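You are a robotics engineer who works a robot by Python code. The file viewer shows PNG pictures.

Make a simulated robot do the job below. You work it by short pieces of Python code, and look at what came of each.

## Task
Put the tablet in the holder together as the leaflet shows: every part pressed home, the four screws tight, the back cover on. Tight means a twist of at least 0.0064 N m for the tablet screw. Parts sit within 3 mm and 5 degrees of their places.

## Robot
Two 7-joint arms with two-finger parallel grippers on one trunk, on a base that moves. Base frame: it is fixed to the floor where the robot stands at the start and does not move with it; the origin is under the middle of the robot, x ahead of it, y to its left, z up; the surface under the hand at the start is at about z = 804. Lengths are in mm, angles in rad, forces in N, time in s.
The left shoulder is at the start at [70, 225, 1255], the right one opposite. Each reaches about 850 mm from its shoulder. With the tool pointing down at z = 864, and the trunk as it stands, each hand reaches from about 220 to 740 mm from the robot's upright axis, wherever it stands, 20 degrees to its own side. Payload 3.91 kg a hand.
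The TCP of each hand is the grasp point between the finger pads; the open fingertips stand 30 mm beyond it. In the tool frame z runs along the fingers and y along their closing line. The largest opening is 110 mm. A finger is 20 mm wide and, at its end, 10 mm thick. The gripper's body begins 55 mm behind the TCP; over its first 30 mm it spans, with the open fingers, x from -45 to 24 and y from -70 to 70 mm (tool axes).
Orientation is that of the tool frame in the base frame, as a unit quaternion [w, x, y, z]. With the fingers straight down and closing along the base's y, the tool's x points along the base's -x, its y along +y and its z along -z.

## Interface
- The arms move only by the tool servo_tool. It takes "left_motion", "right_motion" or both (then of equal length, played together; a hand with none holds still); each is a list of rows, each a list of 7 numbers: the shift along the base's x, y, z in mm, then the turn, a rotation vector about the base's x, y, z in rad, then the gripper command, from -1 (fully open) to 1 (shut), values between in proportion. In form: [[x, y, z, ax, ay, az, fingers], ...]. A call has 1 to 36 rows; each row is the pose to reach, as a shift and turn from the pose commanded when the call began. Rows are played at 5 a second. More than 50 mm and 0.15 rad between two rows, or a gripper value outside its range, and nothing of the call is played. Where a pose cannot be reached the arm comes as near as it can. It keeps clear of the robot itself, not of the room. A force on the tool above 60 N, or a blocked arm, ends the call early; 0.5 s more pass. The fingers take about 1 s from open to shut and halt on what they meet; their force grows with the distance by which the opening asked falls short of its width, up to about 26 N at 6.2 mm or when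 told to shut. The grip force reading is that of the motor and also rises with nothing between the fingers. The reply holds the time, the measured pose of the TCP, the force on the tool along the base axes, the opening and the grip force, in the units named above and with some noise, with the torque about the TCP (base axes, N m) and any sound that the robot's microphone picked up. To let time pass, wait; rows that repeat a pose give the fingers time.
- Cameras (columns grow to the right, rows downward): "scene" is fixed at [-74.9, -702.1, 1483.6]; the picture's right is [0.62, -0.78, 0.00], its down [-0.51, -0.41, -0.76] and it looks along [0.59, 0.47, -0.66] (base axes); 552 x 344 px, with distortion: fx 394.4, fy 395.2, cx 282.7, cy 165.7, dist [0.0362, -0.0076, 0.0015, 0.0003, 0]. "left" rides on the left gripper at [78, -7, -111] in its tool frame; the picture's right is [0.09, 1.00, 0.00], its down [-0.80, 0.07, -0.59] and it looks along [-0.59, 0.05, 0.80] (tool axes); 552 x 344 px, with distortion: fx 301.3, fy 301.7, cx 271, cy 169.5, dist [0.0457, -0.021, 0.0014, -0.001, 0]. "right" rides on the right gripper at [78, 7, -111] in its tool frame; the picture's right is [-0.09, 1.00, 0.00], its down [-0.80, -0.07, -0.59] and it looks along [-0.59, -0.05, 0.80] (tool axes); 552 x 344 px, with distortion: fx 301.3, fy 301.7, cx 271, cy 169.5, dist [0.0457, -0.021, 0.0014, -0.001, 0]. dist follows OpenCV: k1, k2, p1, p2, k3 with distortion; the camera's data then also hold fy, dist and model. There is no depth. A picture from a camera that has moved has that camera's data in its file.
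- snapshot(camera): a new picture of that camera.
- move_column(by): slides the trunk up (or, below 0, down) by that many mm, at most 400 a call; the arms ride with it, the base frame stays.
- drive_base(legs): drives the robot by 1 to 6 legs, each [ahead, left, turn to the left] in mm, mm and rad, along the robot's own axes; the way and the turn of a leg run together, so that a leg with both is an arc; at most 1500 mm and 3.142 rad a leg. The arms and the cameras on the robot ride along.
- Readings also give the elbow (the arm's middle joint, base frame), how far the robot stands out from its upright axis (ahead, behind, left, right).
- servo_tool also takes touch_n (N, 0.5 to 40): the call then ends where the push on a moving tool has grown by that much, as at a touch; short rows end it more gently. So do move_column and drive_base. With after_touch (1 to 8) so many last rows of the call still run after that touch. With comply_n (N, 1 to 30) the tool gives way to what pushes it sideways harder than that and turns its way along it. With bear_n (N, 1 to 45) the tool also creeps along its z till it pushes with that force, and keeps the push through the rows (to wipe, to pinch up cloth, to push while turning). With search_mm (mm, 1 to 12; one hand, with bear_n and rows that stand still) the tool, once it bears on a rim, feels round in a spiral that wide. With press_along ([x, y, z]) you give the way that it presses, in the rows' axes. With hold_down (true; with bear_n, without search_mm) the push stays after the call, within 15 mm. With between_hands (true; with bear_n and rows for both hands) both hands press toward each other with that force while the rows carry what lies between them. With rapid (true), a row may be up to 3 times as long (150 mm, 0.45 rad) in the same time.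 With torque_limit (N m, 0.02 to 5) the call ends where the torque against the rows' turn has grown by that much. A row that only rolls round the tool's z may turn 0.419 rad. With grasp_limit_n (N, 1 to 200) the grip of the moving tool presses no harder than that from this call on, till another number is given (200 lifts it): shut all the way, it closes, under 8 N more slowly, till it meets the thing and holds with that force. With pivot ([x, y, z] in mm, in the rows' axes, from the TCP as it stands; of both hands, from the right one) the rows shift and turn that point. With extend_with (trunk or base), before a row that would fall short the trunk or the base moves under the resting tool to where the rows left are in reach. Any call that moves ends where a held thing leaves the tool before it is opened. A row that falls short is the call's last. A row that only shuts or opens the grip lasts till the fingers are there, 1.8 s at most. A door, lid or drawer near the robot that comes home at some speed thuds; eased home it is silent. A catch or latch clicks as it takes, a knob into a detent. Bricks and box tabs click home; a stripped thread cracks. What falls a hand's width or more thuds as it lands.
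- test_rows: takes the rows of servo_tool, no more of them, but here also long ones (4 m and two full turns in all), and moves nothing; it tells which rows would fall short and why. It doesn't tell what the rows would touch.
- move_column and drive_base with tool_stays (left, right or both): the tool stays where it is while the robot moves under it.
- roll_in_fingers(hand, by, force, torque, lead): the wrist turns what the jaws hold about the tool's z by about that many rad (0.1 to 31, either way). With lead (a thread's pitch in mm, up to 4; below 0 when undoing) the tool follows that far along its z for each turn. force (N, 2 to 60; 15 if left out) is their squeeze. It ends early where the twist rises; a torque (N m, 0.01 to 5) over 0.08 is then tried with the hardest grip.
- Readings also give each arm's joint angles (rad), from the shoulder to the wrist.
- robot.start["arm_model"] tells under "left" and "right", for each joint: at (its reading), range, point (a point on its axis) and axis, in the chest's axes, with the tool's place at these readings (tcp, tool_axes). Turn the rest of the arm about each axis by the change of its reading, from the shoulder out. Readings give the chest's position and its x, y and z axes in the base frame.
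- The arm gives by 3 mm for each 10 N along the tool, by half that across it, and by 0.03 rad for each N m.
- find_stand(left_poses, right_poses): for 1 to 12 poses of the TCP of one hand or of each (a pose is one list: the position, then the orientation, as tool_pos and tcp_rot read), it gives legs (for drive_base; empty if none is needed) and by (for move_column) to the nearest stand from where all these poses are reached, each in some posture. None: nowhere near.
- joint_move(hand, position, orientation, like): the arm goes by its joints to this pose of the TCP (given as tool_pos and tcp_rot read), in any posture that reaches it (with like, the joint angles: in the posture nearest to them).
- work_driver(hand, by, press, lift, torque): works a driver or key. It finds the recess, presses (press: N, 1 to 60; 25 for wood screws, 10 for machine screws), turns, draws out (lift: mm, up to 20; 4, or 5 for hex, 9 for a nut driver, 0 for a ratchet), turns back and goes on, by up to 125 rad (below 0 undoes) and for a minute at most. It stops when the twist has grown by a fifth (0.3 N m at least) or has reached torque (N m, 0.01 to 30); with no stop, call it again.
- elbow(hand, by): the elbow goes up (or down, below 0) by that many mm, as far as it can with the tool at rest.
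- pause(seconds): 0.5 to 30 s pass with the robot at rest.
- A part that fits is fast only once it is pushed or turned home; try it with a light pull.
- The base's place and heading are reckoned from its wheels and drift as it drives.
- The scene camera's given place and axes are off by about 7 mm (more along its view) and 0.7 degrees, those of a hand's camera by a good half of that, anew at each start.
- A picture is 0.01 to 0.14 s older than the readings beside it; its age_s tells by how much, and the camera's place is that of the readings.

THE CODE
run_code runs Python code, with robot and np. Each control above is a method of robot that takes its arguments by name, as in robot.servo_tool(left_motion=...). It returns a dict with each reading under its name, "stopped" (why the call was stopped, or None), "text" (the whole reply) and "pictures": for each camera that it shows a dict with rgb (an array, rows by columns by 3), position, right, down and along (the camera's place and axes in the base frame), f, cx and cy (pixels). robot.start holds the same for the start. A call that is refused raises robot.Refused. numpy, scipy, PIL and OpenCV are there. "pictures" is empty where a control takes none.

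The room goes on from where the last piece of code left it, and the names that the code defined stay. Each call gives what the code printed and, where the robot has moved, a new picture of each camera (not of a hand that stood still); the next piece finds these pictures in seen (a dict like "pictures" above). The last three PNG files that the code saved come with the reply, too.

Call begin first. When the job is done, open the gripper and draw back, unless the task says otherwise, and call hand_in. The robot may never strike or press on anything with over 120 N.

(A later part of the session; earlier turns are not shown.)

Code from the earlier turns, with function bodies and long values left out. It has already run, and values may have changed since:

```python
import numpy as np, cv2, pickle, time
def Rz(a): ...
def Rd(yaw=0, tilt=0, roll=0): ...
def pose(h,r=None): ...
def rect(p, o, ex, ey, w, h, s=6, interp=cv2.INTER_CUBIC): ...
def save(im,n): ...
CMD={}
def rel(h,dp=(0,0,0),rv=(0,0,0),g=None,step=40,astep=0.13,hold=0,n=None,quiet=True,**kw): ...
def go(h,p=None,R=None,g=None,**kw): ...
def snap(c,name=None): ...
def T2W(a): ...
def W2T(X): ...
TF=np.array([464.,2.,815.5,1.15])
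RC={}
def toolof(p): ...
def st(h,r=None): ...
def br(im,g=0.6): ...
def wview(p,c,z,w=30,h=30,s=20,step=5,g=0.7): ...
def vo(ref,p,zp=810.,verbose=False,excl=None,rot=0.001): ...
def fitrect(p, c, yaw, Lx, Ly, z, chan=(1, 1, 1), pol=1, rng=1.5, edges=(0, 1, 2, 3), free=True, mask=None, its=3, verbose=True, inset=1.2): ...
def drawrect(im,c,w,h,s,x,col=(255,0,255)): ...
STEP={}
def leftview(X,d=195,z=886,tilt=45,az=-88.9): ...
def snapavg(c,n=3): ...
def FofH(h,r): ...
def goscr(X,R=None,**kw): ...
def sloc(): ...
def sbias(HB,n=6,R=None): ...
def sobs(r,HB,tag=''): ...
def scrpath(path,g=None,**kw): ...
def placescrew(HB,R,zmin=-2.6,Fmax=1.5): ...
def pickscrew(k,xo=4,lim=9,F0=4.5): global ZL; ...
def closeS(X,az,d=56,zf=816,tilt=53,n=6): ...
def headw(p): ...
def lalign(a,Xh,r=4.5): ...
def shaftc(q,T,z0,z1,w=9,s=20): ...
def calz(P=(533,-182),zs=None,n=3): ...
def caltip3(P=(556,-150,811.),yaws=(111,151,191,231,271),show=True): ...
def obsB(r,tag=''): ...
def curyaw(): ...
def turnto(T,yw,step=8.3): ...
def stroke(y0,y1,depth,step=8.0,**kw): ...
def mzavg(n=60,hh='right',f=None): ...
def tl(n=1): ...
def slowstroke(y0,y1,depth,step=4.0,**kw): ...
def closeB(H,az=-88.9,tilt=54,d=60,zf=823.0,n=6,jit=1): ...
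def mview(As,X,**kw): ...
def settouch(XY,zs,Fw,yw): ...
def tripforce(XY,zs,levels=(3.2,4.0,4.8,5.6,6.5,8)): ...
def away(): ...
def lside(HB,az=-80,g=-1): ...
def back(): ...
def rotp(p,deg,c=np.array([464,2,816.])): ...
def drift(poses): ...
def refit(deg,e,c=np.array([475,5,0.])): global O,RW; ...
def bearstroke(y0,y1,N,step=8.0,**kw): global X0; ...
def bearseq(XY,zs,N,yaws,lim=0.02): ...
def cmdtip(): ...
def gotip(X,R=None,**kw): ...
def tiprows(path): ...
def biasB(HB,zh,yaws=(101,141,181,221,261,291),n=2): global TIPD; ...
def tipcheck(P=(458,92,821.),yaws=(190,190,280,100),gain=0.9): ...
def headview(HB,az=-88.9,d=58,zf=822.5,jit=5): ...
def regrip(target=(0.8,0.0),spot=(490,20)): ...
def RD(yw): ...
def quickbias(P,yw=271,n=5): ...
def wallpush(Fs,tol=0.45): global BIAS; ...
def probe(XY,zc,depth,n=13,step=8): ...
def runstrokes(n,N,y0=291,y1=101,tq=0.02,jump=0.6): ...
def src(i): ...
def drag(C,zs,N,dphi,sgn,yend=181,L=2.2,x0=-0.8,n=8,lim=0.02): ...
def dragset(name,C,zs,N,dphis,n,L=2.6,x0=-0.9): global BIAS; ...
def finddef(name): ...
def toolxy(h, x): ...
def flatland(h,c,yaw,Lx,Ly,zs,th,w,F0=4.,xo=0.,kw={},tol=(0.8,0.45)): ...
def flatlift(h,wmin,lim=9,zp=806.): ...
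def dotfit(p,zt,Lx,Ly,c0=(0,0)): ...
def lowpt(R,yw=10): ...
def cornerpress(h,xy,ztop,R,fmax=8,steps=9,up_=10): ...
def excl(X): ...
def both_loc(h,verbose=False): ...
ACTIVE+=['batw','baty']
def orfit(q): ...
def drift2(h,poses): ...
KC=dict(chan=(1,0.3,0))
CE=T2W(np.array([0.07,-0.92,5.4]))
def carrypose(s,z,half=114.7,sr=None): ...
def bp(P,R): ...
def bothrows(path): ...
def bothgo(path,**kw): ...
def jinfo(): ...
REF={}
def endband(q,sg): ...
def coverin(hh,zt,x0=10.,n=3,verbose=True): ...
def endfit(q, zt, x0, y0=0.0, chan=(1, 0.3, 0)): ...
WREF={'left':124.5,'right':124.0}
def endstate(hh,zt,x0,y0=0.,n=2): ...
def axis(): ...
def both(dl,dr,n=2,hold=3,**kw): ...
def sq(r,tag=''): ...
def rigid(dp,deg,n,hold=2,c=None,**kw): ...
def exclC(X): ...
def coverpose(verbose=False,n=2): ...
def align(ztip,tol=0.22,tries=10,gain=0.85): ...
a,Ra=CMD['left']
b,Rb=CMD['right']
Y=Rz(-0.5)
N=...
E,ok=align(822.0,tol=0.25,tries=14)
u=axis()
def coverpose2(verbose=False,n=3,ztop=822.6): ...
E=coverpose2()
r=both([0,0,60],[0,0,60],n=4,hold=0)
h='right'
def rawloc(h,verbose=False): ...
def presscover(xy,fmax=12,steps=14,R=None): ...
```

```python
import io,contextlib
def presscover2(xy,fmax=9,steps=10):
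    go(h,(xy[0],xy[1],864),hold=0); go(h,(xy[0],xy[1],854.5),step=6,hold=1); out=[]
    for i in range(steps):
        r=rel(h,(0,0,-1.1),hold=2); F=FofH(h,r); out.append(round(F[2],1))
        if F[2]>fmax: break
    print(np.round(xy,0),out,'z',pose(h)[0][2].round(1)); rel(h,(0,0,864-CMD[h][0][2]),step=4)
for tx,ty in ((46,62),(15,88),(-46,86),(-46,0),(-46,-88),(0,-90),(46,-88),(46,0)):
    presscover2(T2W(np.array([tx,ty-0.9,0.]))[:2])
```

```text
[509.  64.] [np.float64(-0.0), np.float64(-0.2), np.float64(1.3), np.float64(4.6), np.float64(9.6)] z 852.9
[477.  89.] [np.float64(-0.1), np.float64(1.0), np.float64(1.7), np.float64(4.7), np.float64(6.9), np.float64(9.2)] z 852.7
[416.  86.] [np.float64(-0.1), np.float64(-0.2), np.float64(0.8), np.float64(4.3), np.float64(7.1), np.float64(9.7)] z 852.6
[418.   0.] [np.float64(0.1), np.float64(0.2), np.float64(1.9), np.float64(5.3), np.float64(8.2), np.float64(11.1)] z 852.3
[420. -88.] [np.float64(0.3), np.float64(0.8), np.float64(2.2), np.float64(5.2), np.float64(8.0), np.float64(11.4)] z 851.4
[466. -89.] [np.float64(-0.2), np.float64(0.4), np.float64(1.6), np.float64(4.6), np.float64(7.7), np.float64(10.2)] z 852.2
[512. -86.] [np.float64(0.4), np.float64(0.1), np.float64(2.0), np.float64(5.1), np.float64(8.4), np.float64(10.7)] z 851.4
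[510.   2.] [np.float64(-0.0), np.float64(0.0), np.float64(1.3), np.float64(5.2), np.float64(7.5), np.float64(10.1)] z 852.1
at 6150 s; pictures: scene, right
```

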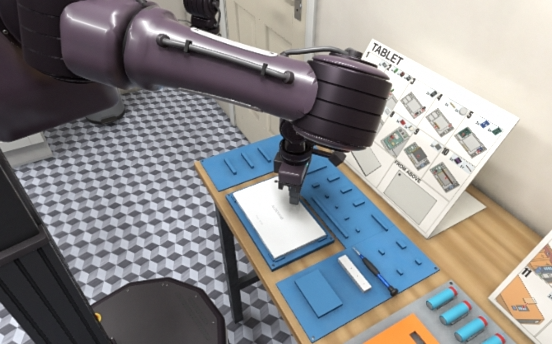

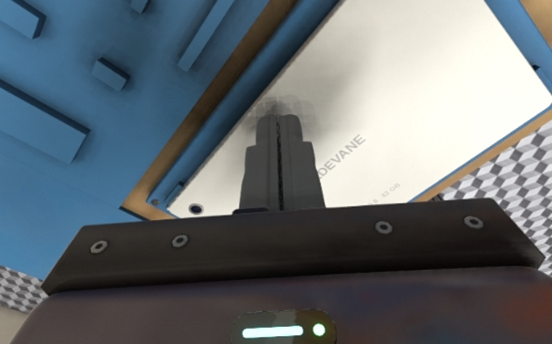

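```python
go(h,(490,0,930),Rd(170),g=-1,grasp_limit_n=200); go(h,(485,0,960),Rd(181.1),hold=3); a=snapavg(h,3)
xf=fitrect(a,CE[:2],TF[3],124.5,209.2,822.5,rng=3,inset=8,**KC)
save(drawrect(wview(a,CE[:2],822.5,260,170,4.5,20),CE[:2],260,170,4.5,xf),'a.png')
go(h,(620,-170,990),hold=2); b=snapavg(h,2)
go(h,(520,-220,1020),Rd(120)); go(h,(470,-200,1050),Rd(60))
P,R=leftview(np.array([464,106,818.]),d=175,z=868,tilt=48,az=-88.9)
go('left',P+[0,60,60],R,g=-1); go('left',P,R,touch_n=4,hold=1,step=12); c=snapavg('left',3)
save(br(rect(c,np.array([464+80,107.3,832]),np.array([-1.,-0.0192,0]),np.array([0,0,-1.]),160,30,8),.8),'b.png')
go('left',P+[0,60,90]); go('left',(420,400,1050),Rd(-30),hold=2)
save(wview(b,(570,-200),808,220,140,4,20),'c.png'); st('left'); st('right')
```

```text
rect [464.26   1.83   1.28 125.82 209.33] n [24 19 16 16] med 0.104
left t 6169.4 p [ 420.5  399.6 1050.3] ypr [-30.    0.3  -0.3] F [-0.  -0.8 -0.4] M [0.01 0.01 0.01] w 110.2 gf 0.0 q5,7 -1.304 2.145
right t 6169.4 p [ 469.6 -200.8 1048.9] ypr [60.1 -0.  -0.1] F [ 0.9 -0.2 -0.4] M [ 0.01 -0.01  0.01] w 109.9 gf 0.1 q5,7 -1.466 1.136
at 6169 s; pictures: scene, right, left, a.png, b.png, c.png
```

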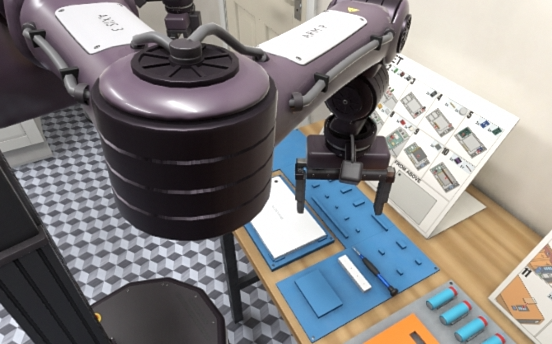

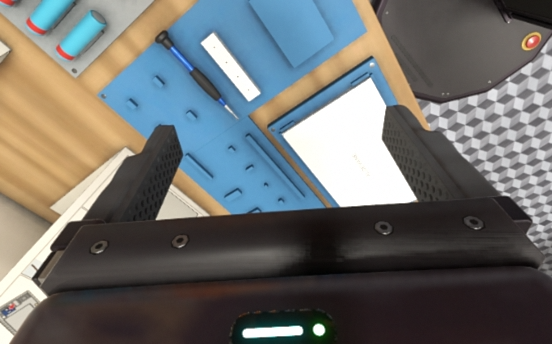

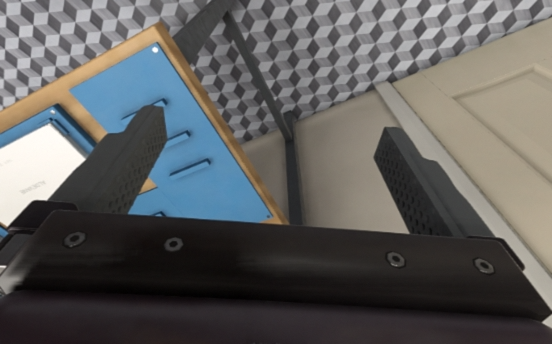

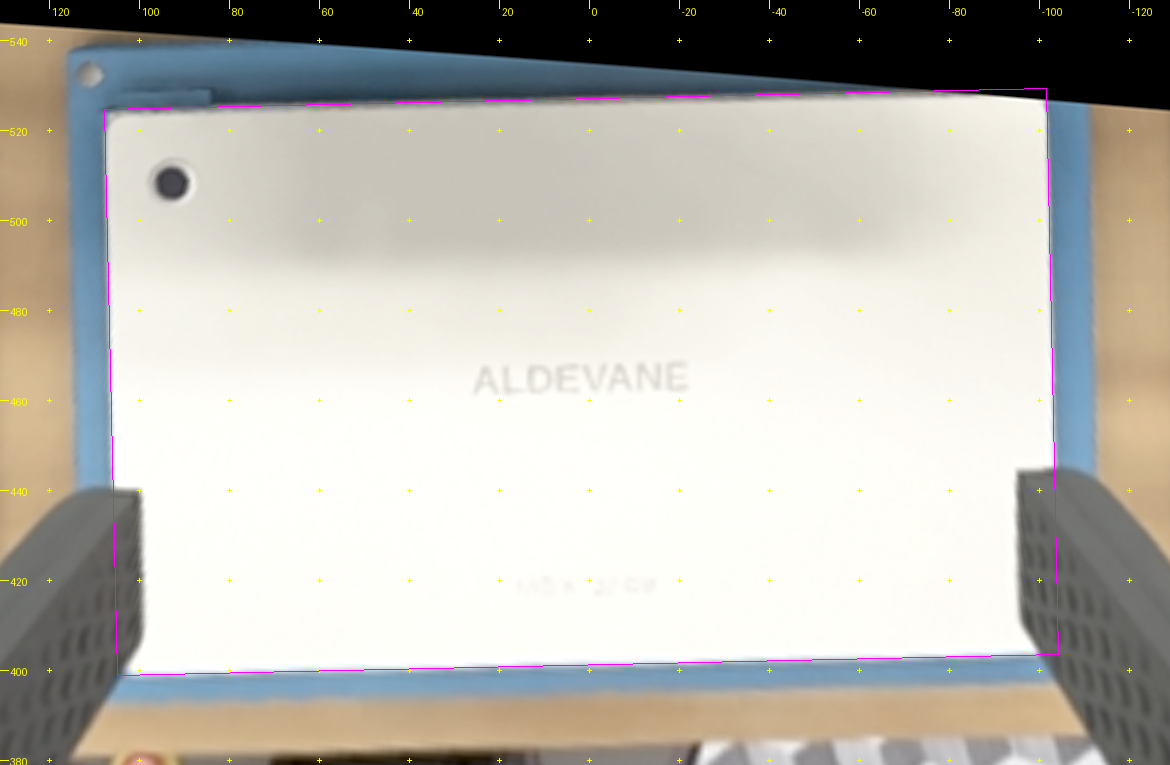

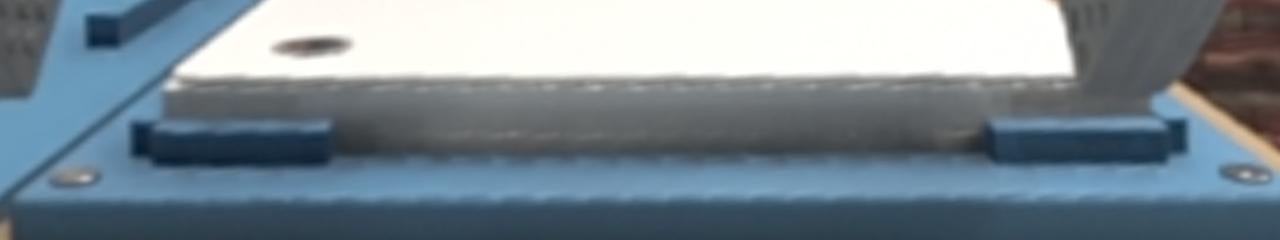

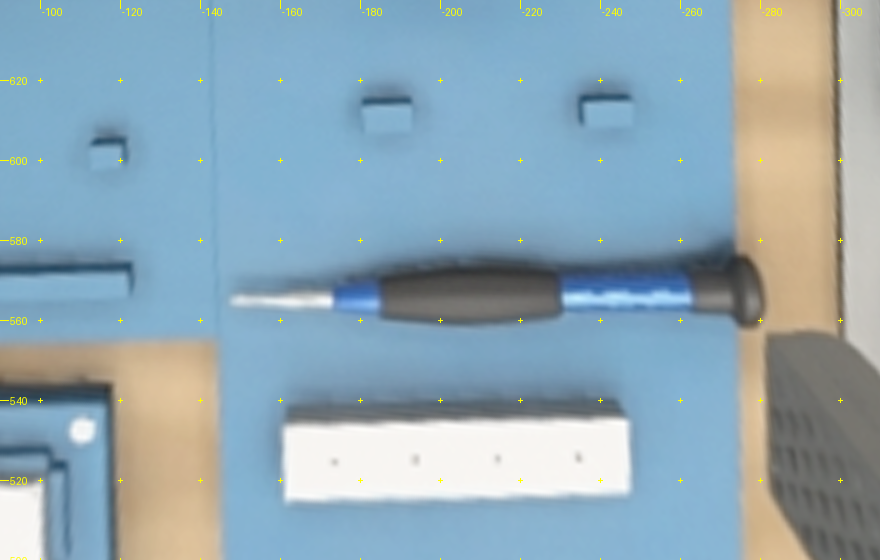

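Request:
hand_in()

```text
Handed in.
```

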